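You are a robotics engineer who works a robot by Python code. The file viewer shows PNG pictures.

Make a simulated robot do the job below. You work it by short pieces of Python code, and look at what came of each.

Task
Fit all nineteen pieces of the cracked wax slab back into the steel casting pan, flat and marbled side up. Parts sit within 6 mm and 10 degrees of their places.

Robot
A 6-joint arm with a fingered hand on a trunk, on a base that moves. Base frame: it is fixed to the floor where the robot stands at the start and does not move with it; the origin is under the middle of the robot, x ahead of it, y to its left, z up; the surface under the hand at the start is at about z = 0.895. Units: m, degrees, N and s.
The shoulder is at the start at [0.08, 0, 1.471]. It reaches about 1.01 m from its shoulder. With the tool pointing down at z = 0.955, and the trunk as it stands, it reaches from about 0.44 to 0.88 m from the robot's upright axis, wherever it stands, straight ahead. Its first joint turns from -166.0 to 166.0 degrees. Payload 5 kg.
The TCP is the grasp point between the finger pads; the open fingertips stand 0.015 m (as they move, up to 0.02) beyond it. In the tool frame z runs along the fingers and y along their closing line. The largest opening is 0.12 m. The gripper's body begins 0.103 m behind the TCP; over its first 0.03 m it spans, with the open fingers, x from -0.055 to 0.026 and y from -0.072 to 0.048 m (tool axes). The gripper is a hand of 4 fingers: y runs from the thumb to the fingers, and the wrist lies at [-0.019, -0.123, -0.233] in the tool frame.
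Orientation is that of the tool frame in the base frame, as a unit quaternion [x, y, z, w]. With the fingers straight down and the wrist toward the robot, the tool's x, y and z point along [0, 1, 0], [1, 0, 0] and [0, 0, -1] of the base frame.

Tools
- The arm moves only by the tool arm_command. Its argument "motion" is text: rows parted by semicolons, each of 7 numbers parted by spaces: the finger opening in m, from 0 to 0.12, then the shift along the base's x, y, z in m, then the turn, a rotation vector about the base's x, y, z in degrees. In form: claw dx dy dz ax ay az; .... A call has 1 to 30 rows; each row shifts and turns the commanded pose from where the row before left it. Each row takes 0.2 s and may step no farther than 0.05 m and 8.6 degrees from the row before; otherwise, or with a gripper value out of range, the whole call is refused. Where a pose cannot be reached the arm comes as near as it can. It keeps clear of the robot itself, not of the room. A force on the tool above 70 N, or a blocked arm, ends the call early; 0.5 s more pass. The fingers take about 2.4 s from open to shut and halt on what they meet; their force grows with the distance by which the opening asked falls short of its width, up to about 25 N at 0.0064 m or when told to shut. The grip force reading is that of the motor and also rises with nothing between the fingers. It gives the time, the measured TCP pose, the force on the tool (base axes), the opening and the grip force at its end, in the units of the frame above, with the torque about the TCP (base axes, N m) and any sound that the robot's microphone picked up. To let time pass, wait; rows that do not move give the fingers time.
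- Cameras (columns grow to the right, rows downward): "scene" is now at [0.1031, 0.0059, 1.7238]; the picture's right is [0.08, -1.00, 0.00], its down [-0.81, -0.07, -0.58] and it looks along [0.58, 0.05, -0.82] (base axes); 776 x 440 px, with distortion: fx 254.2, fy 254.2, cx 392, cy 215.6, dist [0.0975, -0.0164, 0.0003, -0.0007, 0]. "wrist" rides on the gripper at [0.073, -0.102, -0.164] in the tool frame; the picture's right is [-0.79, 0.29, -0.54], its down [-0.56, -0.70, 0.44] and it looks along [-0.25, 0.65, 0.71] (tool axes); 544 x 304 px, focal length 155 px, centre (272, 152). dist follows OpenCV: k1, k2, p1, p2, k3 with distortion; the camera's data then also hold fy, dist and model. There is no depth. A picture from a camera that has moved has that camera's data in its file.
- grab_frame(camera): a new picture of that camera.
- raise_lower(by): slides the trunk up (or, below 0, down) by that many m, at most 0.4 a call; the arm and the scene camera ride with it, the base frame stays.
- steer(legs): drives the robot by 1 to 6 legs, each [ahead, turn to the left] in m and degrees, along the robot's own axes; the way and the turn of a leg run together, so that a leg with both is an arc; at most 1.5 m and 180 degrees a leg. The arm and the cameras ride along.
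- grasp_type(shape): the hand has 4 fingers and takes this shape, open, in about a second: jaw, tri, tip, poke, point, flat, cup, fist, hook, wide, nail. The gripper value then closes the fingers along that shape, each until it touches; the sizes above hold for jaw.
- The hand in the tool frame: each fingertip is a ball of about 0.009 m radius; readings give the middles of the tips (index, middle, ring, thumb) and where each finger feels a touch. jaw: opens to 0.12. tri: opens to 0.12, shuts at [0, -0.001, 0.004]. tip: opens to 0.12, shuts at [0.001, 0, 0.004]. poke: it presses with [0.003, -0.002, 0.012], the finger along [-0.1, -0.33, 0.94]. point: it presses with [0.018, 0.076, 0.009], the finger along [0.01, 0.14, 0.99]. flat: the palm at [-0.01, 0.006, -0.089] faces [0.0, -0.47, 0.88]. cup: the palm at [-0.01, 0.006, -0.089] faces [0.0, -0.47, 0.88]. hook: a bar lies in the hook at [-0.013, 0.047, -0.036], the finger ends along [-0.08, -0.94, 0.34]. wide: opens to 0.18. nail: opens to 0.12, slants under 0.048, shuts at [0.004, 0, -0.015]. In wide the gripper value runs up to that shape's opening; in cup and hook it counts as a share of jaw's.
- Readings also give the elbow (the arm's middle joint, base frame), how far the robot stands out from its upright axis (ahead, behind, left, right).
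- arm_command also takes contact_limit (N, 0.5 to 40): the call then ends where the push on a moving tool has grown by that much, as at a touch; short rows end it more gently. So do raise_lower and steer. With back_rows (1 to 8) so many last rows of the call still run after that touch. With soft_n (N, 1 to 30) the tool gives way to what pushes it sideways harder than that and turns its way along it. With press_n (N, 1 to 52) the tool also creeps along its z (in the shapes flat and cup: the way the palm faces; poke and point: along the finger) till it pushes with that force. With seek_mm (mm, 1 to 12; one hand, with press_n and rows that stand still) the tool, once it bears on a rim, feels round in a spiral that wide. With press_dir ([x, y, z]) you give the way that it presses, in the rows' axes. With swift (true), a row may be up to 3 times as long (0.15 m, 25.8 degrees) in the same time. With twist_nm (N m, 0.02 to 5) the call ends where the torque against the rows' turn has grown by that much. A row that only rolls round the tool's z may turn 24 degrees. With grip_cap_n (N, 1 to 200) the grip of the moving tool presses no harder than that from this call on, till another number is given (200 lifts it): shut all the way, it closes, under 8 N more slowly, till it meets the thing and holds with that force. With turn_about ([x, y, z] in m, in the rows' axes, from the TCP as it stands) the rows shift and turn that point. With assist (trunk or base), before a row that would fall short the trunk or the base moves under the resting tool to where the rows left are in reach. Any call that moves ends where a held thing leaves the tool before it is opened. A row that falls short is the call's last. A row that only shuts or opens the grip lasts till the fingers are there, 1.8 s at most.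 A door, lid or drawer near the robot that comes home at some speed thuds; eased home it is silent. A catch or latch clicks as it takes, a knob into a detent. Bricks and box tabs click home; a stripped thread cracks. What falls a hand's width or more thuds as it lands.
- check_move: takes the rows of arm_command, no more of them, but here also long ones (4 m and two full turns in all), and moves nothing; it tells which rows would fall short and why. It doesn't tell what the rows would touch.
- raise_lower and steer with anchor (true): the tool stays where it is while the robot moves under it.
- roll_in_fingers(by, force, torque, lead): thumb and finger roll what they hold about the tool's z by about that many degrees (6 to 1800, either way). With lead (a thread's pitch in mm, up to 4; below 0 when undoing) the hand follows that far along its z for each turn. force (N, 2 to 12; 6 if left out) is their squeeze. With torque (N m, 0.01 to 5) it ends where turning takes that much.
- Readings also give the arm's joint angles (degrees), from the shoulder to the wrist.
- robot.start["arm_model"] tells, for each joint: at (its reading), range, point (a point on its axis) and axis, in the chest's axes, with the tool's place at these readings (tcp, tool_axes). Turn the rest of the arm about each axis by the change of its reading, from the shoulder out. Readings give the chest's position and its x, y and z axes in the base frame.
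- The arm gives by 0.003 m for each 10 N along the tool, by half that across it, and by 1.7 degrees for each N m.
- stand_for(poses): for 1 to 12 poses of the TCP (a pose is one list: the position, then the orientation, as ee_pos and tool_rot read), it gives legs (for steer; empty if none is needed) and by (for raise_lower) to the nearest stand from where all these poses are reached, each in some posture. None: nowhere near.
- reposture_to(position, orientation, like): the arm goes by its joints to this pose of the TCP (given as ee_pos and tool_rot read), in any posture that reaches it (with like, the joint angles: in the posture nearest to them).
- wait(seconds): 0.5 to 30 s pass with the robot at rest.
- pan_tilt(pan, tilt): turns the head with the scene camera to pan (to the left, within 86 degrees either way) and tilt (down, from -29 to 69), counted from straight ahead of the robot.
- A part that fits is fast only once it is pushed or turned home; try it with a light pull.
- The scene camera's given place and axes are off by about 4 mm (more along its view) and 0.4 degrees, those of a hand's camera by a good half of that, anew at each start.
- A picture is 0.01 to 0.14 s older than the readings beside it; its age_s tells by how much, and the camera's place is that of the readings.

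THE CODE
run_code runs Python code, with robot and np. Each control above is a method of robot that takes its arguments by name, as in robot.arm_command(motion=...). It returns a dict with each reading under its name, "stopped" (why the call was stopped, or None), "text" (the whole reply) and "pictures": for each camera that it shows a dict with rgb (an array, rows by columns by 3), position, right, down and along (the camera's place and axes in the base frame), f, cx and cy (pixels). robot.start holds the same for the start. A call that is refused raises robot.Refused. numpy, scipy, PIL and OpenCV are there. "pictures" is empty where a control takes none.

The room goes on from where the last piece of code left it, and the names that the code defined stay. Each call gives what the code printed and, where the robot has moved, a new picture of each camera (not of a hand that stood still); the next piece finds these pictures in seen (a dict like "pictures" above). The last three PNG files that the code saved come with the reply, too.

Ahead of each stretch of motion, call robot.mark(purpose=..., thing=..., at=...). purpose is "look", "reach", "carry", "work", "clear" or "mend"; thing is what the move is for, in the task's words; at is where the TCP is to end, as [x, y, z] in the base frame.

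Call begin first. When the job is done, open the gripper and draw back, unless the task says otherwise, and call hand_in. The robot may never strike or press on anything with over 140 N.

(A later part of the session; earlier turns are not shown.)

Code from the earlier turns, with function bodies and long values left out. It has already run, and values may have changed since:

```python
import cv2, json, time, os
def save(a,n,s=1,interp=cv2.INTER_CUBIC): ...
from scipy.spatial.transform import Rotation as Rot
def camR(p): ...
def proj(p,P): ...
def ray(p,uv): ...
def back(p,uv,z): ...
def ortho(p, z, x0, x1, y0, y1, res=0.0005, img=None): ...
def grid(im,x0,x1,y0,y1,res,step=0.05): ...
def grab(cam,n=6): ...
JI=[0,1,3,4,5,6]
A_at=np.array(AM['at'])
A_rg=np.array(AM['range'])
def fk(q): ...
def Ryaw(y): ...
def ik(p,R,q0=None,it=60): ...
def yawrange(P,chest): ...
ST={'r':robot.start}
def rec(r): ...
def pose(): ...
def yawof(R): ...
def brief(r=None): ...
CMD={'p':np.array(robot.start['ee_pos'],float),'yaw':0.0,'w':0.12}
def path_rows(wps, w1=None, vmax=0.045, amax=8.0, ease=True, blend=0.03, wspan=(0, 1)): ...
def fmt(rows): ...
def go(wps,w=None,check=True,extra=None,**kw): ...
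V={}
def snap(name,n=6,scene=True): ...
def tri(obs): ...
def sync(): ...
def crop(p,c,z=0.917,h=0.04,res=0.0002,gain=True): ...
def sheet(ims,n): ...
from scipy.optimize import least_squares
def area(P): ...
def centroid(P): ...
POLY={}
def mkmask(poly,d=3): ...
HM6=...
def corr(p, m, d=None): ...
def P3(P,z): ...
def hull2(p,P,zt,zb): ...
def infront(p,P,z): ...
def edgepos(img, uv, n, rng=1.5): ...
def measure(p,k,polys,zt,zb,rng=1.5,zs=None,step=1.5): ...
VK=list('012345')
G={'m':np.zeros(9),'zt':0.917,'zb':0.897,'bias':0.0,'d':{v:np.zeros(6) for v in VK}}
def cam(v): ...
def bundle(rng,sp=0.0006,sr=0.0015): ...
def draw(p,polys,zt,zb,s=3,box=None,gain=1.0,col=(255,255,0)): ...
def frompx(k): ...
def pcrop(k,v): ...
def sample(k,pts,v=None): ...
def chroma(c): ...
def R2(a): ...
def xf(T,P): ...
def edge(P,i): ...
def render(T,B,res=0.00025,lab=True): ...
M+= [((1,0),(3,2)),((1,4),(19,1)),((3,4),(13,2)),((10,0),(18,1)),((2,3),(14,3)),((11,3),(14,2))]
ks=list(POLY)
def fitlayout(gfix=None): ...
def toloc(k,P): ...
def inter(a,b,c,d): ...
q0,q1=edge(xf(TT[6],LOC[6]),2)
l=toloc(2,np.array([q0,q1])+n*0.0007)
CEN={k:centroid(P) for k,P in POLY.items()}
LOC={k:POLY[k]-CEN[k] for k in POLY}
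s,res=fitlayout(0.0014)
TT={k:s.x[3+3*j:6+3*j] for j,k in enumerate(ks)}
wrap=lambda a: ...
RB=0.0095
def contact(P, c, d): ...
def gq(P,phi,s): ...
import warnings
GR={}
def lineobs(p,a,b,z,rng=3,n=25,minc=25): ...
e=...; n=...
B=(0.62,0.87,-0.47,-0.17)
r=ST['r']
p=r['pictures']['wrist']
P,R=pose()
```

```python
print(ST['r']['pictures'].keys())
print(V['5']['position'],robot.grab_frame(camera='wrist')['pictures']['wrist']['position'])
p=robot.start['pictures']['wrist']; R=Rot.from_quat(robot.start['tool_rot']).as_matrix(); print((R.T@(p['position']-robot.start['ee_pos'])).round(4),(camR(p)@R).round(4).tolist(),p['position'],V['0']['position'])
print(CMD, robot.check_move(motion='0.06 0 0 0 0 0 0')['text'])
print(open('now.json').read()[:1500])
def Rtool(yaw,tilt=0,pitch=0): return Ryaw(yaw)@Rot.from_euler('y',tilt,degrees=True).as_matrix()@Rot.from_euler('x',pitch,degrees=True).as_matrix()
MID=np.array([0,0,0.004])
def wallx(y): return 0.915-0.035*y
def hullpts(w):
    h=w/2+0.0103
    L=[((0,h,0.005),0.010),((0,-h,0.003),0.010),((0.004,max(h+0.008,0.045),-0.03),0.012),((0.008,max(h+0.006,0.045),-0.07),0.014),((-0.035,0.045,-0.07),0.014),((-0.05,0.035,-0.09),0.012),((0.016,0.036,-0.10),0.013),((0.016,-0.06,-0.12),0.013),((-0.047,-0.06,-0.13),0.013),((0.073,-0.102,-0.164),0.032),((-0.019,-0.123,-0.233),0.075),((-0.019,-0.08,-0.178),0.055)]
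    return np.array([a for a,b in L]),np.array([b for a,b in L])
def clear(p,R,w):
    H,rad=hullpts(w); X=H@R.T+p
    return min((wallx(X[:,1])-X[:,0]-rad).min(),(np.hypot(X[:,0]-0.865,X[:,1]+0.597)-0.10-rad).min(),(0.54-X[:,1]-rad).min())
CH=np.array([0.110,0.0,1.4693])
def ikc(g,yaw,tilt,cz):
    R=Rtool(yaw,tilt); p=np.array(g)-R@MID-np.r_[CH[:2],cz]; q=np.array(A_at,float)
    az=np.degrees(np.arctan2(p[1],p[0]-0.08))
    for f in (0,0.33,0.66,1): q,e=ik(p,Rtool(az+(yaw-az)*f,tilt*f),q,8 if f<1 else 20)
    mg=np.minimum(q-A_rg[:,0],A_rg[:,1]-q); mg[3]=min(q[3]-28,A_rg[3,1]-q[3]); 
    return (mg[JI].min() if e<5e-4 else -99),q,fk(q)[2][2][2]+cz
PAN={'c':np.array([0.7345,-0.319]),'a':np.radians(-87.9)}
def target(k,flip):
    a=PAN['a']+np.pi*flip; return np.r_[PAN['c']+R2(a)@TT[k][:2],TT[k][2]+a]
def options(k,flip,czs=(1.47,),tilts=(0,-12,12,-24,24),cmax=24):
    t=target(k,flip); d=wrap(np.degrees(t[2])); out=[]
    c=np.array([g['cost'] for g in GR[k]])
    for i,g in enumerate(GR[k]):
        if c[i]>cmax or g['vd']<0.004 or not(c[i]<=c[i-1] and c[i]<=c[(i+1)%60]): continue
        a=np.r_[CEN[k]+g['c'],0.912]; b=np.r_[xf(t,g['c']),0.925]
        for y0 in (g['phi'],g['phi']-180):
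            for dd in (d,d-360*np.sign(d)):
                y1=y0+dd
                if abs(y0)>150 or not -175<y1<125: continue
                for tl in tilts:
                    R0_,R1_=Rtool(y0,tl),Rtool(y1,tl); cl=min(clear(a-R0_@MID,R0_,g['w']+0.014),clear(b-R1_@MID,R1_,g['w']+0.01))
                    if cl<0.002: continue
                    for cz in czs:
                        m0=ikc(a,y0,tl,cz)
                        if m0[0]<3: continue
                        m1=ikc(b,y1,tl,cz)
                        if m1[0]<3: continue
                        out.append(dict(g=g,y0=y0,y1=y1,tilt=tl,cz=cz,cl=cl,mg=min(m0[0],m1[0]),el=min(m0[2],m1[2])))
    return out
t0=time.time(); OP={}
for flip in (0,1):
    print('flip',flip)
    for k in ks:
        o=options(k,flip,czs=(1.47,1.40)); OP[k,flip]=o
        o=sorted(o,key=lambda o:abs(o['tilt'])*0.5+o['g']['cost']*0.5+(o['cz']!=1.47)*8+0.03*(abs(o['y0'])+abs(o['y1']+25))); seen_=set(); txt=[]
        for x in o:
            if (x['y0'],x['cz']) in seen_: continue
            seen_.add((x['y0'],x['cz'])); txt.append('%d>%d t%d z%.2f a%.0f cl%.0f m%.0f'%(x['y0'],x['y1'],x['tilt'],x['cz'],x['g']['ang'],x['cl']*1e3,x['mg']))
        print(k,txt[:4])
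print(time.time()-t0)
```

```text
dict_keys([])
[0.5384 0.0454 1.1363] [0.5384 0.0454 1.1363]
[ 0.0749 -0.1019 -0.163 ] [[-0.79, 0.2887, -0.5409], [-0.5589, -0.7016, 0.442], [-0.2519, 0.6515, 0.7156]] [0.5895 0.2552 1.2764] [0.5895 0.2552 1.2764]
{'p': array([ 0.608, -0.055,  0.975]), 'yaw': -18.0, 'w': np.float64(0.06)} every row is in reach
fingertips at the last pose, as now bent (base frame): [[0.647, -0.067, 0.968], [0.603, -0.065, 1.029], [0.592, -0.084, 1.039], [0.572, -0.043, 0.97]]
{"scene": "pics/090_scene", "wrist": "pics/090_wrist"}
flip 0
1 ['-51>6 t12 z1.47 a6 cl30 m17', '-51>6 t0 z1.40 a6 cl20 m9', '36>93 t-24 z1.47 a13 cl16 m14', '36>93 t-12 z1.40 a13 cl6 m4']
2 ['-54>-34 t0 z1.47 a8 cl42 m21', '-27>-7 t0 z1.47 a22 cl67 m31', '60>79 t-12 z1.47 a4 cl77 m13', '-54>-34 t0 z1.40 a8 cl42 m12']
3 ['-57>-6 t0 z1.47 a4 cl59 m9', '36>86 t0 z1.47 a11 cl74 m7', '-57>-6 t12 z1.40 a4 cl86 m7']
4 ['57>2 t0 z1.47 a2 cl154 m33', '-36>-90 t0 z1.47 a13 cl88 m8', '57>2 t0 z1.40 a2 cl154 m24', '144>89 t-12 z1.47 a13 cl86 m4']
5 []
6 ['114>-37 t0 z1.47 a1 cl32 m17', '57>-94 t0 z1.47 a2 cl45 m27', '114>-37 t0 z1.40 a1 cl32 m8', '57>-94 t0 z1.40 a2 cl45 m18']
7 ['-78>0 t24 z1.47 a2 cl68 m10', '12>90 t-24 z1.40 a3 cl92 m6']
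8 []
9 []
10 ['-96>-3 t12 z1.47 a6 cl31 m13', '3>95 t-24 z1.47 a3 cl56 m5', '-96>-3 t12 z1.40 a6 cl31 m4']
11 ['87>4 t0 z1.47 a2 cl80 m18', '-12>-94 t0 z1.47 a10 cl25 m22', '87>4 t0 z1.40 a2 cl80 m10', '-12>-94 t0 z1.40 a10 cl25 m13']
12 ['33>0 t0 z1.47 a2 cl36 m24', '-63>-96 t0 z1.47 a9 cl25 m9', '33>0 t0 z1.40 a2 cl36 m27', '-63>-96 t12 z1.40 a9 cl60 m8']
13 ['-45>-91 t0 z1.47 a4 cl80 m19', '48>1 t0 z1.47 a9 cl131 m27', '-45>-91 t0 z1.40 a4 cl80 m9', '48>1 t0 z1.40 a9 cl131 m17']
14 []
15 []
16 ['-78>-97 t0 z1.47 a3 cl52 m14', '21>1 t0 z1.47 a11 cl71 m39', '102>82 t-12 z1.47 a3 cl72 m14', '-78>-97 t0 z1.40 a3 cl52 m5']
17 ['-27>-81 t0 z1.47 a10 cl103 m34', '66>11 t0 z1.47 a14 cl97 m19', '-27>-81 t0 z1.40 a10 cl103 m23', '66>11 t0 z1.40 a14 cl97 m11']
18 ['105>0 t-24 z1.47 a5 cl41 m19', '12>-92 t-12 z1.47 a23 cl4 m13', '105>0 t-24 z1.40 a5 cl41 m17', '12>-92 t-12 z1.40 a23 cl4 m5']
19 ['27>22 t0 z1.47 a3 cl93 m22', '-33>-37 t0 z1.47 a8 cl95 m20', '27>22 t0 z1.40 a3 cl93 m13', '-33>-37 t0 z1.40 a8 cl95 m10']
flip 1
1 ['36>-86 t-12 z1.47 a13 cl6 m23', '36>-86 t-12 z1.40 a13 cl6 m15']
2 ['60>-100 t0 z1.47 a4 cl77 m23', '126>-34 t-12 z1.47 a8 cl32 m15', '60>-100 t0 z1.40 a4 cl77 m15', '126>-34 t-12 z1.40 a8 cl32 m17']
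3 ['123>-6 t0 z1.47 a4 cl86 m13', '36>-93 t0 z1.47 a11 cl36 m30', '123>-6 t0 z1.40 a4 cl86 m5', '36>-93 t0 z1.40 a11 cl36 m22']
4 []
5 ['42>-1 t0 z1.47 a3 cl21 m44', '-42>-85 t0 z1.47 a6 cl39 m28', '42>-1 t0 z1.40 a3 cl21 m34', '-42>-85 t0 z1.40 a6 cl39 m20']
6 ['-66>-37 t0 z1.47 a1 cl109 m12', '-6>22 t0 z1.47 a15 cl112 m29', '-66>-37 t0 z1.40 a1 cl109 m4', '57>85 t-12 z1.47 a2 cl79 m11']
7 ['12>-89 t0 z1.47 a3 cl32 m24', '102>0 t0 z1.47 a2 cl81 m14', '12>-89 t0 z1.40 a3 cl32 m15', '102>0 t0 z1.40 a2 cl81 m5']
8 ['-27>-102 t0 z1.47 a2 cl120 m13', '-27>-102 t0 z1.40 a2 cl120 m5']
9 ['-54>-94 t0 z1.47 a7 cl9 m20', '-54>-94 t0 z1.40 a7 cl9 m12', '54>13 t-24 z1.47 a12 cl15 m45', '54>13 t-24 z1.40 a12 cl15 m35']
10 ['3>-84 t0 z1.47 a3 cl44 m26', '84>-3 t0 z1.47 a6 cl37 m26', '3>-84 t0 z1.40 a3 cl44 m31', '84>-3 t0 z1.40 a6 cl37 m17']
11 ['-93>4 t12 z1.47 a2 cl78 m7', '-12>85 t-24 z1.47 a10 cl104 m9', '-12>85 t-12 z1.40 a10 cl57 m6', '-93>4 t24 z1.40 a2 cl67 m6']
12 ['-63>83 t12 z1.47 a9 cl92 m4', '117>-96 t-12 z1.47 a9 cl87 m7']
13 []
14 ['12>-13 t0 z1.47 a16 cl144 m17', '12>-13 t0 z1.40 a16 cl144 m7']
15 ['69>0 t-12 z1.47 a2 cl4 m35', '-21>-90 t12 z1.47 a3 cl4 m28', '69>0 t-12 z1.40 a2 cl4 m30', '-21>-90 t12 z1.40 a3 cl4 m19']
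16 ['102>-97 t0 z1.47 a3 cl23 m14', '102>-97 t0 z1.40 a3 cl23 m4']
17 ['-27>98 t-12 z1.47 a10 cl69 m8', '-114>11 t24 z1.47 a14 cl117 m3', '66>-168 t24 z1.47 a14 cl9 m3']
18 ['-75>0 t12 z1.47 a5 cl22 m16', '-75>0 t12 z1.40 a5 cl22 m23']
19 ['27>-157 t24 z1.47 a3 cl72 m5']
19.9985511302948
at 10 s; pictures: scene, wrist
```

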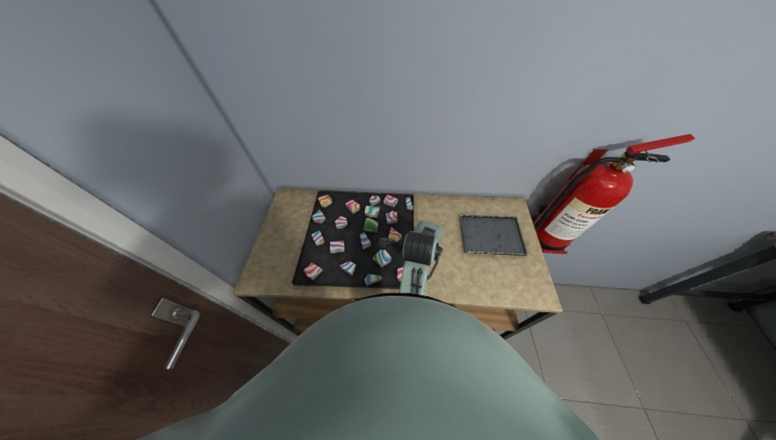

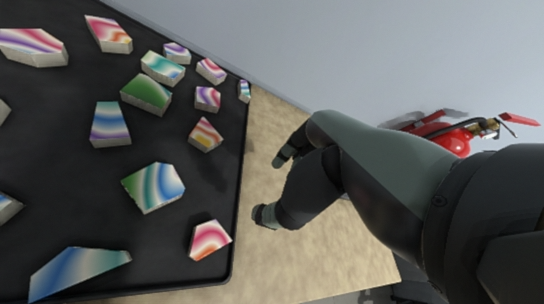

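```python
def show(o,n=5):
    o=sorted(o,key=lambda o:abs(o['tilt'])*0.5+o['g']['cost']*0.5+0.03*(abs(o['y0'])+abs(o['y1']+25))+max(0,10-o['mg'])+max(0,0.015-o['cl'])*1000); seen_=set(); txt=[]
    for x in o:
        if x['y0'] in seen_: continue
        seen_.add(x['y0']); txt.append('%d>%d t%d a%.0f cl%.0f m%.0f'%(x['y0'],x['y1'],x['tilt'],x['g']['ang'],x['cl']*1e3,x['mg']))
    return txt[:n]
OP2={}
for k in ks:
    print(k,CEN[k].round(2),'->',target(k,1)[:2].round(3))
    for cz in (1.47,1.52,1.555):
        o=options(k,1,czs=(cz,),tilts=(0,-8,8,-16,16,-24,24),cmax=27); OP2[k,cz]=o; print('    ',cz,show(o))
B=(0.64,0.83,-0.435,-0.2)
save(grid(render({k:target(k,1) for k in ks},B),*B,0.00025),'a.png')
```

```text
1 [0.83 0.33] -> [ 0.747 -0.31 ]
     1.47 ['36>-86 t-24 a13 cl16 m14']
     1.52 ['36>-86 t-16 a13 cl10 m17']
     1.555 ['36>-86 t-8 a13 cl3 m15']
2 [0.75 0.33] -> [ 0.699 -0.362]
     1.47 ['60>-100 t0 a4 cl77 m23', '126>-34 t-16 a8 cl45 m22']
     1.52 ['60>-100 t0 a4 cl77 m30', '126>-34 t-16 a8 cl45 m7']
     1.555 ['60>-100 t0 a4 cl77 m29', '126>-34 t-24 a8 cl72 m9']
3 [0.66 0.31] -> [ 0.776 -0.354]
     1.47 ['123>-6 t0 a4 cl86 m13', '36>-93 t0 a11 cl36 m30']
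     1.52 ['123>-6 t0 a4 cl86 m20', '36>-93 t0 a11 cl36 m19']
     1.555 ['123>-6 t0 a4 cl86 m16', '36>-93 t0 a11 cl36 m9']
4 [0.54 0.3 ] -> [ 0.79  -0.311]
     1.47 []
     1.52 ['144>-90 t0 a13 cl29 m5']
     1.555 ['144>-90 t0 a13 cl29 m10']
5 [0.82 0.21] -> [ 0.783 -0.271]
     1.47 ['42>-1 t0 a3 cl21 m44', '-42>-85 t0 a6 cl39 m28']
     1.52 ['42>-1 t0 a3 cl21 m37', '-42>-85 t0 a6 cl39 m27']
     1.555 ['42>-1 t0 a3 cl21 m30', '-42>-85 t0 a6 cl39 m18']
6 [0.74 0.24] -> [ 0.703 -0.321]
     1.47 ['-66>-37 t0 a1 cl109 m12', '-6>22 t0 a15 cl112 m29', '57>85 t-8 a2 cl66 m11']
     1.52 ['-66>-37 t0 a1 cl109 m19', '-6>22 t0 a15 cl112 m36', '57>85 t-16 a2 cl93 m11']
     1.555 ['-66>-37 t0 a1 cl109 m19', '-6>22 t0 a15 cl112 m32', '57>85 t-24 a2 cl121 m9']
7 [0.63 0.24] -> [ 0.783 -0.234]
     1.47 ['12>-89 t0 a3 cl32 m24', '102>0 t0 a2 cl81 m14']
     1.52 ['12>-89 t0 a3 cl32 m30', '102>0 t0 a2 cl81 m20']
     1.555 ['12>-89 t0 a3 cl32 m25', '102>0 t0 a2 cl81 m25']
8 [0.56 0.18] -> [ 0.676 -0.26 ]
     1.47 ['-27>-102 t0 a2 cl120 m13', '54>-21 t0 a24 cl192 m29']
     1.52 ['-27>-102 t0 a2 cl120 m20', '54>-21 t0 a24 cl192 m36']
     1.555 ['-27>-102 t0 a2 cl120 m25', '54>-21 t0 a24 cl192 m42']
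9 [0.85 0.13] -> [ 0.671 -0.299]
     1.47 ['-54>-94 t8 a7 cl19 m26', '54>13 t-24 a12 cl15 m45']
     1.52 ['-54>-94 t8 a7 cl19 m28', '54>13 t-24 a12 cl15 m42']
     1.555 ['-54>-94 t8 a7 cl19 m20', '54>13 t-24 a12 cl15 m35']
10 [0.8  0.13] -> [ 0.786 -0.399]
     1.47 ['3>-84 t0 a3 cl44 m26', '84>-3 t0 a6 cl37 m26']
     1.52 ['3>-84 t0 a3 cl44 m15', '84>-3 t0 a6 cl37 m17']
     1.555 ['3>-84 t8 a3 cl55 m16', '84>-3 t-8 a6 cl54 m16']
11 [0.73 0.13] -> [ 0.686 -0.401]
     1.47 ['-93>4 t8 a2 cl83 m5', '-12>85 t-24 a10 cl104 m9']
     1.52 ['-93>4 t0 a2 cl65 m9']
     1.555 ['-93>4 t0 a2 cl65 m15']
12 [0.66 0.14] -> [ 0.685 -0.233]
     1.47 ['117>-96 t-8 a9 cl98 m5', '-63>83 t-8 a9 cl146 m4']
     1.52 ['-63>83 t0 a9 cl123 m11', '117>-96 t0 a9 cl102 m9']
     1.555 ['-63>83 t0 a9 cl123 m12', '117>-96 t0 a9 cl102 m14', '-147>0 t-8 a2 cl57 m3']
13 [0.6  0.07] -> [ 0.736 -0.396]
     1.47 []
     1.52 []
     1.555 []
14 [0.52 0.1 ] -> [ 0.671 -0.345]
     1.47 ['12>-13 t0 a16 cl144 m17']
     1.52 ['12>-13 t0 a16 cl144 m25']
     1.555 ['12>-13 t0 a16 cl144 m31']
15 [0.86 0.06] -> [ 0.734 -0.235]
     1.47 ['69>0 t-24 a2 cl23 m47', '-21>-90 t8 a3 cl2 m25']
     1.52 ['69>0 t-24 a2 cl23 m38', '-21>-90 t8 a3 cl2 m32']
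     1.555 ['69>0 t-24 a2 cl23 m30', '-21>-90 t8 a3 cl2 m36']
16 [0.77 0.05] -> [ 0.739 -0.351]
     1.47 ['102>-97 t0 a3 cl23 m14']
     1.52 ['102>-97 t0 a3 cl23 m9']
     1.555 ['102>-97 t-8 a3 cl45 m6']
17 [0.69 0.04] -> [ 0.736 -0.27 ]
     1.47 ['-27>98 t-16 a10 cl76 m11', '-114>11 t24 a14 cl117 m3', '66>-168 t24 a14 cl9 m3']
     1.52 ['-27>98 t-24 a10 cl94 m8', '-114>11 t16 a14 cl119 m6']
     1.555 ['-114>11 t0 a14 cl80 m5']
18 [ 0.85 -0.01] -> [ 0.802 -0.357]
     1.47 ['-75>0 t8 a5 cl9 m21']
     1.52 ['-75>0 t8 a5 cl9 m8']
     1.555 []
19 [ 0.55 -0.  ] -> [ 0.704 -0.284]
     1.47 ['27>-157 t24 a3 cl72 m5']
     1.52 ['27>-157 t8 a3 cl50 m10']
     1.555 ['27>-157 t24 a3 cl72 m10', '117>-67 t-16 a25 cl119 m4']
at 10 s; pictures: a.png
```

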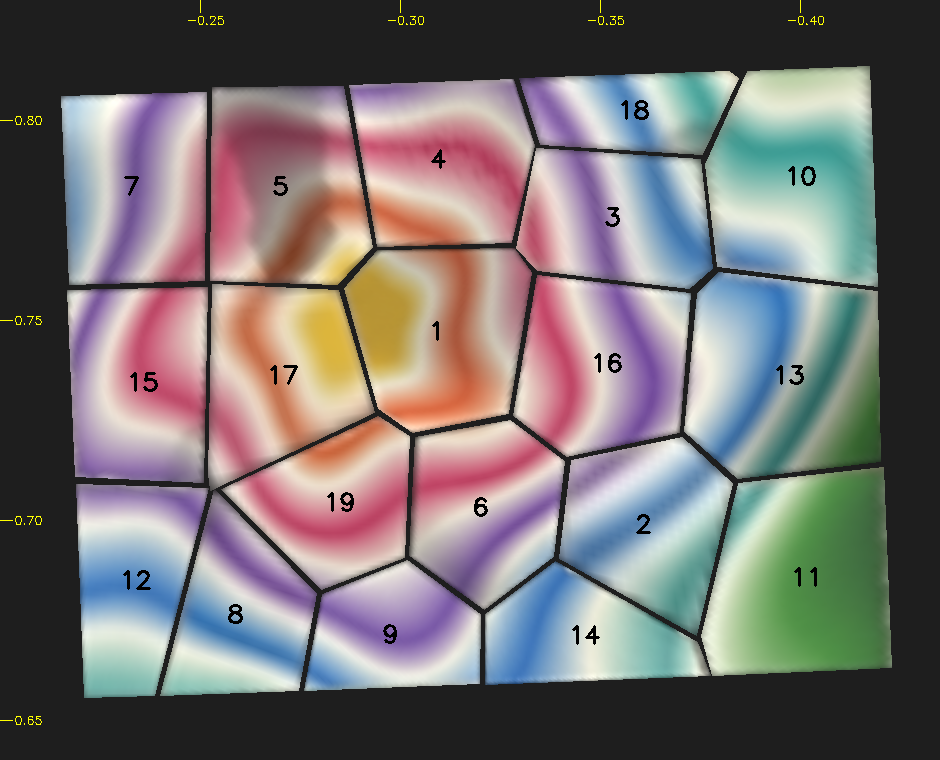

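```python
def pdist(P,x):
    return -cv2.pointPolygonTest((P*1000).astype(np.float32),(float(x[0]*1000),float(x[1]*1000)),True)/1000
def balls(k,g,yaw,extra=0.005,T=None):
    c=CEN[k]+g['c'] if T is None else xf(T,g['c']); d=np.array([np.cos(np.radians(yaw)),np.sin(np.radians(yaw))])
    return [c+sg*d*(g['w']/2+RB+e) for sg in (1,-1) for e in (0,extra/2,extra)]
for k in ks:
    seen_=set(); t=target(k,1)
    for o in OP2[k,1.52]+OP2[k,1.47]:
        if o['y0'] in seen_: continue
        seen_.add(o['y0'])
        tr={j:round(1000*(min(pdist(POLY[j],b) for b in balls(k,o['g'],o['y0']))-RB)) for j in ks if j!=k}
        pn={j:round(1000*(min(pdist(xf(target(j,1),LOC[j]),b) for b in balls(k,o['g'],o['y1'],0.003,t))-RB)) for j in ks if j!=k}
        print(k,'%d>%d a%.0f v%.0f w%.0f'%(o['y0'],o['y1'],o['g']['ang'],o['g']['vd']*1e3,o['g']['w']*1e3),'tray',{j:v for j,v in tr.items() if v<4},'pan',[j for j,v in pn.items() if v<1])
def margins(k,y0,dd,czs=(1.40,1.44,1.48,1.52,1.555),tilts=(-30,-20,-10,0,10,20,30)):
    a=np.r_[CEN[k],0.912]; b=np.r_[target(k,1)[:2],0.93]
    print(k,y0,y0+dd)
    for tl in tilts:
        R1_=Rtool(y0+dd,tl)
        print('  t',tl,[int(ikc(a,y0,tl,c)[0]) for c in czs],[int(ikc(b,y0+dd,tl,c)[0]) for c in czs],'cl %.0f'%(1000*clear(b-R1_@MID,R1_,0.05)))
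margins(13,135,-227); margins(13,-45,133); margins(13,-132,133)
```

```text
1 36>-86 a13 v13 w41 tray {} pan [16, 17]
2 60>-100 a4 v12 w39 tray {} pan [6, 11]
2 126>-34 a8 v5 w40 tray {} pan [13, 14]
3 36>-93 a11 v9 w46 tray {} pan [4, 10]
3 123>-6 a4 v18 w31 tray {} pan [16, 18]
4 144>-90 a13 v4 w42 tray {} pan [3, 5, 18]
5 42>-1 a3 v14 w49 tray {} pan [17]
5 -42>-85 a6 v17 w37 tray {} pan [4, 7]
6 57>85 a2 v11 w37 tray {} pan [2, 19]
6 -66>-37 a1 v8 w42 tray {} pan [9, 16]
6 -6>22 a15 v9 w41 tray {} pan [1, 14]
7 12>-89 a3 v22 w35 tray {} pan [5]
7 102>0 a2 v16 w47 tray {} pan [15]
8 54>-21 a24 v12 w39 tray {} pan [19]
8 -27>-102 a2 v10 w32 tray {} pan [9, 12]
9 54>13 a12 v8 w29 tray {} pan [19]
9 -54>-94 a7 v6 w41 tray {} pan [8, 14]
10 3>-84 a3 v5 w42 tray {9: -9, 11: -4} pan [3, 18]
10 84>-3 a6 v14 w52 tray {5: 3} pan [13]
11 -93>4 a2 v14 w49 tray {} pan [13]
11 -12>85 a10 v16 w43 tray {10: 0, 12: 3} pan [2]
12 117>-96 a9 v22 w26 tray {} pan [8]
12 -63>83 a9 v22 w26 tray {} pan [8]
14 12>-13 a16 v11 w24 tray {} pan [2]
15 69>0 a2 v16 w48 tray {} pan [7, 12]
15 -21>-90 a3 v23 w33 tray {} pan [17]
16 102>-97 a3 v14 w40 tray {} pan [1, 13]
17 -114>11 a14 v12 w41 tray {} pan [5, 19]
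17 -27>98 a10 v12 w38 tray {} pan [1, 15]
17 66>-168 a14 v12 w41 tray {} pan [5, 19]
18 -75>0 a5 v18 w19 tray {} pan [3]
19 27>-157 a3 v10 w34 tray {} pan [9, 17]
13 135 -92
  t -30 [-99, -99, -99, 3, 7] [-99, -99, -99, -99, -99] cl 7
  t -20 [-99, -99, -99, 0, 4] [18, 12, -1, -99, -99] cl 28
  t -10 [-99, -99, -99, -99, 1] [19, 24, 23, 13, 0] cl 53
  t 0 [-99, -99, -99, -99, -99] [23, 28, 33, 29, 21] cl 81
  t 10 [-99, -99, -99, -99, -99] [28, 33, 39, 39, 32] cl 93
  t 20 [-99, -99, -99, -99, -99] [35, 40, 46, 45, 39] cl 97
  t 30 [-99, -99, -99, -99, -4] [43, 49, 55, 49, 42] cl 100
13 -45 88
  t -30 [-99, -99, 2, 7, 11] [13, 4, -99, -99, -99] cl 74
  t -20 [-99, 2, 7, 11, 16] [0, -99, -99, -99, -99] cl 37
  t -10 [2, 7, 13, 18, 22] [-99, -99, -99, -99, -99] cl -1
  t 0 [9, 15, 20, 26, 31] [-99, -99, -99, -99, -99] cl -37
  t 10 [18, 23, 28, 34, 40] [-99, -99, -99, -99, -99] cl -69
  t 20 [15, 20, 26, 32, 38] [-99, -99, -99, -99, -99] cl -93
  t 30 [14, 20, 26, 33, 39] [-99, -99, -99, -99, -99] cl -102
13 -132 1
  t -30 [-99, -99, -99, -99, -99] [46, 52, 54, 48, 41] cl 111
  t -20 [-99, -99, -99, -99, -99] [40, 46, 50, 44, 38] cl 97
  t -10 [-99, -99, -99, -99, -99] [35, 41, 45, 38, 32] cl 81
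  t 0 [-99, -99, -99, -99, -99] [31, 37, 37, 29, 22] cl 66
  t 10 [-99, -99, -99, -99, -99] [29, 32, 25, 16, 4] cl 53
  t 20 [-99, -99, -99, -99, -99] [25, 18, 8, -99, -99] cl 41
  t 30 [-99, -99, -99, -99, -99] [7, -17, -99, -99, -99] cl 33
at 10 s; pictures: none, as the robot has not moved
```

```python
def cmdpos():
    tips=np.array(ST['r']['fingertips']); R=Rtool(C['yaw'],C['tilt']); out=[]
    for i in range(5):
        d=i*0.0002; c=robot.check_move(motion='%.4f %f %f %f 0 0 0'%(C['w'],d,d,d))
        X=np.array(c['fingertips at the last pose, as now bent (base frame)']); out.append((X-tips@R.T).mean(0)-d)
    return np.mean(out,0)
C={'g':None,'yaw':-18.0,'tilt':0.0,'w':0.06}
print(cmdpos().round(4),cmdpos().round(4))
C['g']=cmdpos()+Rtool(-18)@MID
def chest(): return np.array(ST['r']['chest position'])
def plan(wps,vmax=0.046,amax=8.2,blend=0.03,ease=True):
    # wps: (x,y,z,yaw,tilt) of the point between the fingertip middles; gives the poses of the rows
    P=np.array([np.r_[C['g'],C['yaw'],C['tilt']]]+[list(w) for w in wps],float)
    def cost(d): return np.maximum(np.linalg.norm(d[...,:3],axis=-1)/vmax,np.linalg.norm(d[...,3:],axis=-1)/amax)
    pts=[P[0]]; bl=np.broadcast_to(blend,(len(P),))
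    for i in range(1,len(P)-1):
        a,b,c=P[i-1],P[i],P[i+1]; la=cost(b-a)*vmax; lc=cost(c-b)*vmax
        if la<1e-9 or lc<1e-9 or bl[i]==0: pts.append(b); continue
        s=b+(a-b)*min(0.5,bl[i]/la); e=b+(c-b)*min(0.5,bl[i]/lc)
        for t in np.linspace(0,1,9): pts.append((1-t)**2*s+2*t*(1-t)*b+t*t*e)
    pts.append(P[-1]); pts=np.array(pts)
    L=np.r_[0,np.cumsum(cost(np.diff(pts,axis=0)))]; Tt=L[-1]
    if Tt<1e-9: return np.array([P[0],P[0]])
    n=max(1,int(np.ceil(Tt)))
    while True:
        v=np.ones(n)
        if ease and n>=3: v[0]=0.5; v[-1]=0.35
        if ease and n>=5: v[-2]=0.75
        if Tt/v.sum()<=1.0001: break
        n+=1
    s=np.r_[0,np.cumsum(v)]/v.sum()*Tt
    return np.stack([np.interp(s,L,pts[:,k]) for k in range(5)],1)
def tcp(q):
    R=Rtool(q[3],q[4]); return q[:3]-R@MID,R
def torows(Q,ws):
    rows=[]; ws=np.broadcast_to(ws,(len(Q)-1,))
    for a,b,w in zip(Q[:-1],Q[1:],ws):
        (p0,Ra),(p1,Rb)=tcp(a),tcp(b); rows.append(np.r_[w,p1-p0,np.degrees(Rot.from_matrix(Rb@Ra.T).as_rotvec())])
    return rows
def audit(Q,w,q0=None,ch=None):
    q=np.array(ST['r']['joint angles'] if q0 is None else q0,float); ch=chest() if ch is None else ch; mg=[]; cl=[]; dq=[]
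    for x in Q:
        p,R=tcp(x); q2,e=ik(p-ch,R,q,30); m=np.minimum(q2-A_rg[:,0],A_rg[:,1]-q2); m[3]=min(q2[3]-28,m[3])
        mg.append(m[JI].min() if e<5e-4 else -99); cl.append(clear(p,R,w)); dq.append(np.abs(q2-q).max()); q=q2
    return dict(n=len(Q)-1,mg=round(min(mg),1),at=int(np.argmin(mg)),cl=round(min(cl)*1000,1),clat=int(np.argmin(cl)),dq=round(max(dq[1:]),1),q=q)
def run(Q,ws=None,check=True,**kw):
    ws=np.broadcast_to(C['w'] if ws is None else ws,(len(Q)-1,)); rows=torows(Q,ws)
    if check:
        a=audit(Q,float(ws.max()))
        if a['cl']<0: raise RuntimeError('too near the wall %s'%a)
    for i in range(0,len(rows),30):
        part=rows[i:i+30]
        if check:
            c=robot.check_move(motion=fmt(part))
            if 'every row is in reach' not in c['text']: print('CHECK:',c['text']); raise RuntimeError('falls short')
        r=rec(robot.arm_command(motion=fmt(part),**kw)); e=Q[i+len(part)]
        C.update(g=e[:3].copy(),yaw=float(e[3]),tilt=float(e[4]),w=float(ws[i+len(part)-1]))
        if r['stopped']:
            print('STOPPED',r['text']); C['g']=cmdpos()+Rtool(C['yaw'],C['tilt'])@MID; break
    return r
def status(tag=''):
    r=ST['r']; P,R=pose(); p,Rc=tcp(np.r_[C['g'],C['yaw'],C['tilt']])
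    ex={k:v for k,v in r.items() if k not in ('stopped','text','time_s','ee_pos','tool_rot','force','torque','gripper_width','grip_force','shape','fingertips','joint angles','elbow','trunk travel left (down, up)','robot x, y, heading','stands out','chest position','chest axes','head pan, tilt','pictures',"joints allow a turn about the tool's z of")}
    print(tag,'t',r['time_s'],'pos',r['ee_pos'],'err',((P-p)*1000).round(1),np.degrees(Rot.from_matrix(R@Rc.T).as_rotvec()).round(1),'F',r['force'],'w',r['gripper_width'],'gf',r['grip_force'],'cz',r['chest position'][2],'tips',r['fingertips'][0],r['fingertips'][3],ex)
def mark(purpose,k,at): robot.mark(purpose=purpose,thing='piece of the wax slab' if k else 'wax slab',at=[round(float(x),4) for x in at[:3]])
def gopt(k,y0):
    return min(GR[k],key=lambda g:abs(wrap(2*(g['phi']-y0))))
PL={7:(102,0),15:(69,-20),12:(-63,0),5:(42,0),17:(-27,-18),8:(-27,0),19:(27,10),4:(144,0),1:(36,-20),9:(-54,8),6:(-66,0),18:(-75,12),3:(123,0),16:(102,0),14:(12,0),2:(60,0),13:(-45,-25),10:(84,0),11:(-93,4)}
k=7; g=gopt(k,102); a=CEN[k]+g['c']
Q=plan([(a[0],a[1],0.945,102,0)]); print(audit(Q,0.06), g)
```

```text
[ 0.6101 -0.0554  0.9733] [ 0.6101 -0.0554  0.9733]
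{'n': 17, 'mg': np.float64(9.6), 'at': 17, 'cl': np.float64(159.9), 'clat': 17, 'dq': np.float64(6.2), 'q': array([ -13.92836548,   19.08405546,    0.        ,   91.73414165,
         38.59406785, -105.36546059,  -75.63650733])} {'phi': 102, 's': np.float64(-6.938893903907228e-18), 'ang': np.float64(2.2118896737731193), 'off': np.float64(2.3423612064929836e-05), 'vd': np.float64(0.01631100527529544), 'c': array([ 5.73816120e-05, -2.69959259e-04]), 'w': np.float64(0.04714106826431351), 'e': (3, 1), 'cost': np.float64(2.247025091870514)}
at 10 s; pictures: scene, wrist
```

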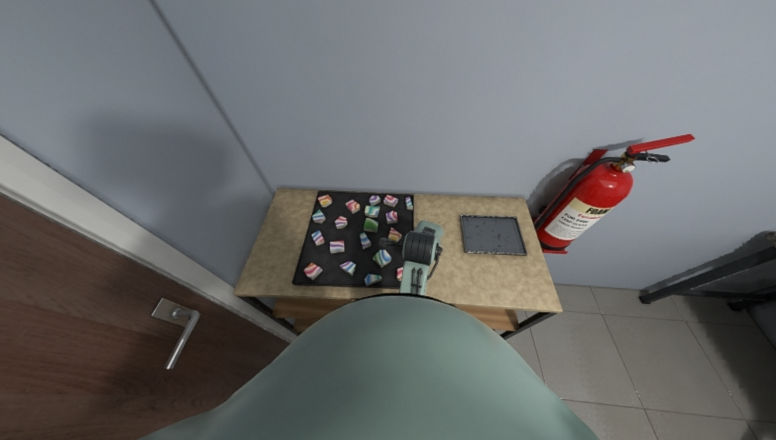

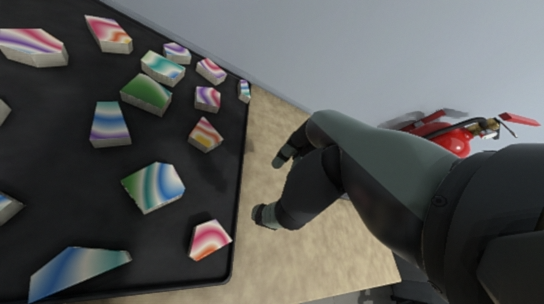

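```python
k=7; g=gopt(k,102); a=CEN[k]+g['c']
mark('reach',k,(a[0],a[1],0.916))
Q=plan([(a[0],a[1]-0.02,0.958,98,0),(a[0],a[1],0.938,102,0)]); r=run(Q); status()
def look(name,n=5):
    p=snap(name,n,scene=False); p['C']=np.r_[C['g'],C['yaw'],C['tilt']]; return p
p=look('h7'); p['mask']=HM6
TRAY=dict(POLY)
def fitcam(name,polys,zt,zb,sp=0.0015,sr=0.002,rngs=(2.5,1.2),extra=None):
    p=V[name]; d=G['d'].get(name,np.zeros(6))
    for rng in rngs:
        pc=corr(p,G['m'],d); o=[x for k in polys for x in measure(pc,k,polys,zt,zb,rng,step=2.0)]
        A=np.array([np.r_[polys[x[0]][x[1]],zb if x[2] else zt] for x in o]); Bq=np.array([np.r_[polys[x[0]][(x[1]+1)%len(polys[x[0]])],zb if x[2] else zt] for x in o])
        uv=np.array([x[3] for x in o]); n=np.array([x[4] for x in o]); w=np.array([{'sil':1,'top':0.5,'bot':0.6}[x[5]] for x in o]); bb=np.array([x[5]!='top' for x in o])
        def res(d):
            pc=corr(p,G['m'],d); a=proj(pc,A); e=proj(pc,Bq)-a; nn=np.stack([e[:,1],-e[:,0]],1)/np.linalg.norm(e,axis=1)[:,None]; nn*=np.sign((nn*n).sum(1))[:,None]
            return np.r_[(((uv-a)*nn).sum(1)-G['bias']*bb)*w/0.25,2*d[:3]/sp,2*d[3:]/sr]
        s=least_squares(res,d,x_scale=1e-3,loss='soft_l1',f_scale=1.5); d=s.x
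    G['d'][name]=d; print('cam',name,'n',len(o),'rms %.2f'%(np.sqrt(np.mean(s.fun[:-6]**2))*0.25),(d*1000).round(1)); return cam(name)
pc=fitcam('h7',TRAY,G['zt'],G['zb'])
def drawtips(im,pc,P,R,tips,s,box=(0,0),rad=0.009):
    for t in (tips[0],tips[3]):
        X=P+R@np.array(t); d=X-pc['position']; d/=np.linalg.norm(d); u=np.cross(d,[0,0,1.]); u/=np.linalg.norm(u); v=np.cross(d,u); th=np.linspace(0,2*np.pi,40)[:,None]
        U=proj(pc,X+rad*(np.cos(th)*u+np.sin(th)*v))-np.array(box[:2]); cv2.polylines(im,[np.round(((U+0.5)*s-0.5)*16).astype(np.int32)],True,(255,0,0),1,cv2.LINE_AA,4)
    return im
save(draw(pc,TRAY,G['zt'],G['zb'],3),'a.png')
box=(220,120,340,240); im=draw(pc,TRAY,G['zt'],G['zb'],9,box,gain=1.6).copy(); P,R=pose()
save(drawtips(im,corr(p,G['m']),P,R,ST['r']['fingertips'],9,box),'b.png')
print('cam in tool (reading)',(R.T@(p['position']-P)).round(4)); Pc,Rc=tcp(p['C']); print('cam in tool (cmd)',(Rc.T@(p['position']-Pc)).round(4),'fit',(Rc.T@(pc['position']-Pc)).round(4))
```

```text
t 13.5 pos [0.6314, 0.2373, 0.9412] err [-0.3  0.6 -0.8] [-0.   0.1  0.1] F [0.0, 0.7, -0.2] w 0.0591 gf 0.0 cz 1.4693 tips [-0.0002, 0.0394, 0.0048] [0.0004, -0.0395, 0.0031] {}
cam h7 n 517 rms 0.17 [ 1.3 -2.1 -0.3 -3.4 -0.8 -0.4]
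cam in tool (reading) [ 0.0716 -0.1014 -0.164 ]
cam in tool (cmd) [ 0.0714 -0.1008 -0.1633] fit [ 0.0719 -0.1046 -0.163 ]
at 13 s; pictures: scene, wrist, a.png, b.png
```

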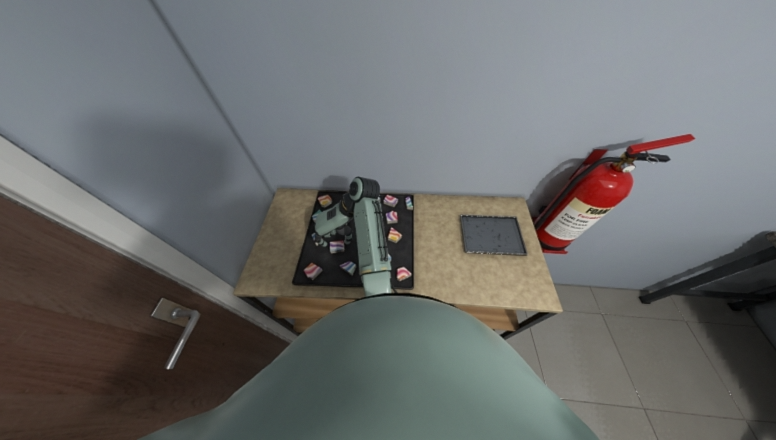

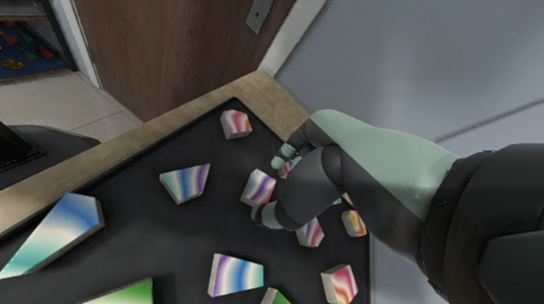

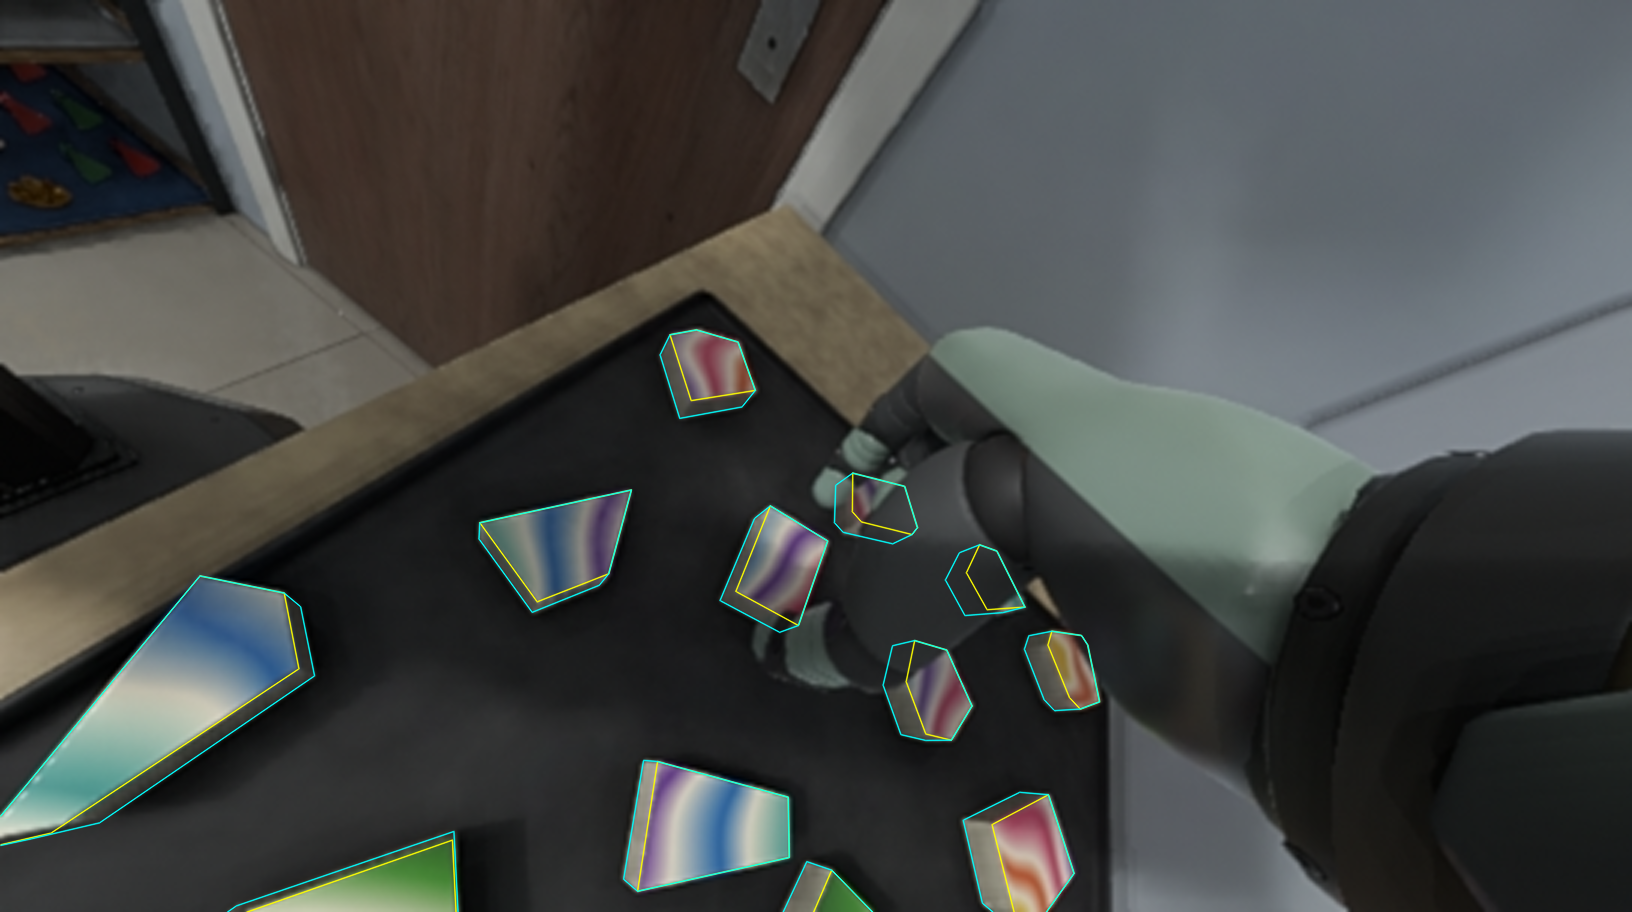

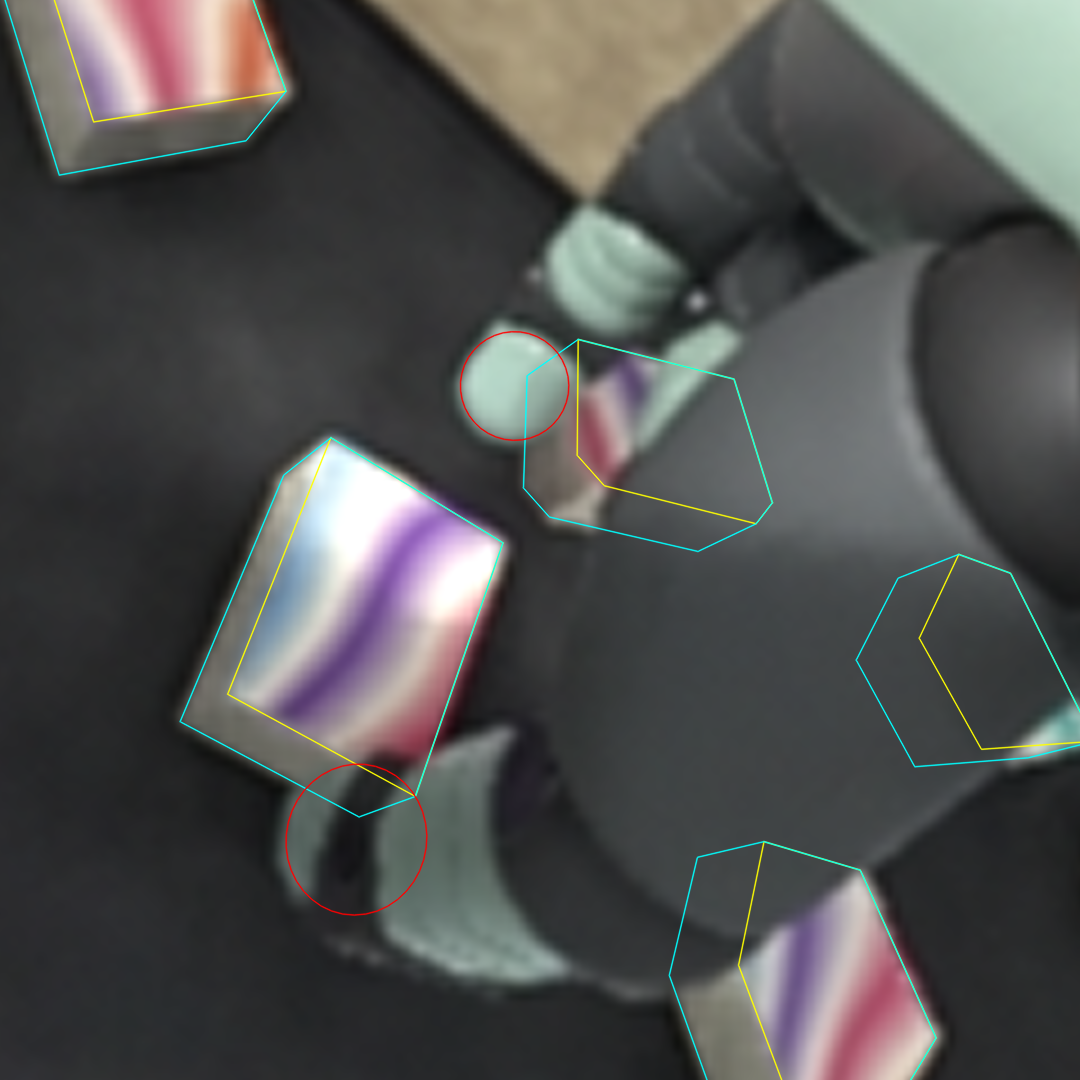

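```python
import scipy.sparse as sps
def bundle(rng,sp=0.001,sr=0.0015,verbose=True):
    obs={}
    for v in VK:
        pl={k:POLY[k] for k in V[v].get('pieces',POLY)}; pc=cam(v)
        obs[v]=[o for k in pl for o in measure(pc,k,pl,G['zt'],G['zb'],rng)]
    ks=list(POLY); off=dict(zip(ks,np.r_[0,np.cumsum([len(POLY[k]) for k in ks])]))
    X0=np.vstack([POLY[k] for k in ks]); pre={}; nv=len(VK); o0=12+6*nv; I=[];J=[]; row=0
    for j,v in enumerate(VK):
        o=obs[v]; pre[v]=(np.array([off[a[0]]+a[1] for a in o]),np.array([off[a[0]]+(a[1]+1)%len(POLY[a[0]]) for a in o]),np.array([a[2] for a in o]),np.array([a[3] for a in o]),np.array([a[4] for a in o]),np.array([{'sil':1,'top':0.5,'bot':0.6}[a[5]] for a in o]),np.array([a[5]!='top' for a in o]))
        for ia,ib in zip(*pre[v][:2]):
            cols=list(range(12))+list(range(12+6*j,18+6*j))+[o0+2*ia,o0+2*ia+1,o0+2*ib,o0+2*ib+1]; I+=[row]*len(cols); J+=cols; row+=1
    x0=np.r_[G['m'],G['zt'],G['zb'],G['bias'],np.concatenate([G['d'][v] for v in VK]),X0.ravel()]; N=len(x0)
    sig=np.r_[[0.002]*3,[0.004]*3,0.001,0.3,0.3,1,1,0.3,np.tile([sp]*3+[sr]*3,nv),[0.004]*X0.size]; mu=np.r_[np.zeros(7),-0.5,-0.5,G['zt'],G['zb'],0,np.zeros(6*nv),X0.ravel()]
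    S=sps.csr_matrix((np.ones(len(I)+N),(I+list(range(row,row+N)),J+list(range(N)))),shape=(row+N,N))
    def res(x,parts=False):
        m=x[:9]; zt,zb,bias=x[9:12]; D=x[12:o0].reshape(-1,6); X=x[o0:].reshape(-1,2); rr=[]
        for v,d in zip(VK,D):
            p=corr(V[v],m,d); ia,ib,lev,uv,n,w,bb=pre[v]; z=np.where(lev==0,zt,zb)
            a=proj(p,np.c_[X[ia],z]); b=proj(p,np.c_[X[ib],z]); e=b-a; nn=np.stack([e[:,1],-e[:,0]],1)/np.linalg.norm(e,axis=1)[:,None]; nn*=np.sign((nn*n).sum(1))[:,None]
            rr.append((((uv-a)*nn).sum(1)-bias*bb)*w/0.25)
        if parts: return rr
        return np.r_[np.concatenate(rr),2*(x-mu)/sig]
    from scipy.optimize._numdiff import approx_derivative, group_columns
    grp=group_columns(S); x=x0.copy()
    for _ in range(5):
        f=res(x); Jm=approx_derivative(res,x,method='2-point',abs_step=1e-7,sparsity=(S,grp)); w=1/np.sqrt(1+(f/1.0)**2); w[row:]=1
        A=(Jm.T@sps.diags(w)@Jm).toarray(); x=x-np.linalg.solve(A,Jm.T@(w*f))
    G['m']=x[:9]; G['zt'],G['zb'],G['bias']=x[9:12]
    for i,v in enumerate(VK): G['d'][v]=x[12+6*i:18+6*i]
    X=x[o0:].reshape(-1,2)
    for k in ks: POLY[k]=X[off[k]:off[k]+len(POLY[k])].copy()
    if verbose: print('rms px',[round(float(np.sqrt(np.mean(r**2))*0.25),2) for r in res(x,True)],'zt %.4f zb %.4f bias %.2f'%(G['zt'],G['zb'],G['bias']),'mount',(G['m'][:7]*1000).round(1),G['m'][7:].round(2))
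    return obs
VK=list('012345')+['h7']
t0=time.time()
for rng in (1.2,1.0): obs=bundle(rng)
print(time.time()-t0)
cmdp={'1':(0.588,0.1906,0.9759,30),'2':(0.6976,0.1898,0.9746,30),'3':(0.8021,0.1496,0.9703,-35),'4':(0.8071,-0.0604,0.9703,-35),'5':(0.6101,-0.0554,0.9733,-18),'0':(0.6906,0.1804,1.114,0)}
for v,c in cmdp.items(): V[v]['C']=np.r_[np.array(c[:3])+Rtool(c[3])@MID,c[3],0]
def mountrep():
    A=[];Rr=[]
    for v in VK:
        p=V[v]; pc=cam(v); R=Rot.from_quat(p['rot']).as_matrix(); Pc,Rc=tcp(p['C']); a=R.T@(pc['position']-p['ee']); b=R.T@(pc['position']-Pc); A.append((a+b)/2); Rr.append(R.T@camR(pc).T)
        print(v,(G['d'][v]*1000).round(1),'read',(a*1000).round(1),'cmd',(b*1000).round(1))
    G['ct']=np.mean(A,0); G['cR']=Rot.from_matrix(Rr).mean().as_matrix(); print(G['ct'].round(4))
mountrep()
def toolfromcam(pc):
    R=camR(pc).T@G['cR'].T; return pc['position']-R@G['ct'],R
P,R=toolfromcam(cam('h7')); print('tool by sight',P.round(4),'mid',(P+R@MID).round(4),'cmd',C['g'].round(4),'piece',centroid(POLY[7]).round(4))
box=(220,120,340,240); pc=cam('h7'); im=draw(pc,TRAY,G['zt'],G['zb'],9,box,gain=1.6).copy()
save(drawtips(im,pc,P,R,ST['r']['fingertips'],9,box),'b.png')
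```

```text
rms px [0.15, 0.16, 0.15, 0.11, 0.09, 0.15, 0.15] zt 0.9142 zb 0.8964 bias 0.26 mount [-1.9  0.5 -1.9  3.1  2.2 -5.3  0. ] [-0.51 -0.47]
rms px [0.14, 0.15, 0.13, 0.11, 0.09, 0.14, 0.14] zt 0.9141 zb 0.8963 bias 0.27 mount [-2.1  0.6 -2.   2.7  2.6 -4.7 -0. ] [-0.51 -0.47]
6.477092266082764
0 [ 0.8 -0.7  0.2 -0.6  0.1  0.3] read [  76.  -103.4 -163.3] cmd [  75.7 -102.4 -163. ]
1 [-0.2 -0.  -0.   0.8 -1.   0.1] read [  74.9 -104.  -163.4] cmd [  74.2 -103.9 -162.9]
2 [-0.9 -0.1  0.2  0.3  0.7  0.1] read [  74.4 -103.  -163.5] cmd [  75.8 -104.7 -165.2]
3 [ 0.1 -0.3 -0.8 -0.2  0.2 -0.4] read [  76.4 -104.5 -162.4] cmd [  75.8 -104.6 -163.1]
4 [ 1.  -0.3  0.7  0.1 -0.2 -0. ] read [  76.8 -103.8 -162.6] cmd [  77.5 -103.4 -165.1]
5 [-0.1  1.1  0.2  0.7 -0.7 -0.4] read [  76.1 -104.1 -162.4] cmd [  76.5 -102.5 -163. ]
h7 [ 0.7 -1.1 -0.5 -1.4 -0.8 -0.3] read [  72.9 -105.  -163.6] cmd [  73.1 -104.4 -162.8]
[ 0.0754 -0.1038 -0.1633]
tool by sight [0.6338 0.2369 0.9415] mid [0.6338 0.2369 0.9375] cmd [0.6317 0.2367 0.938 ] piece [0.6309 0.2375]
at 13 s; pictures: b.png
```

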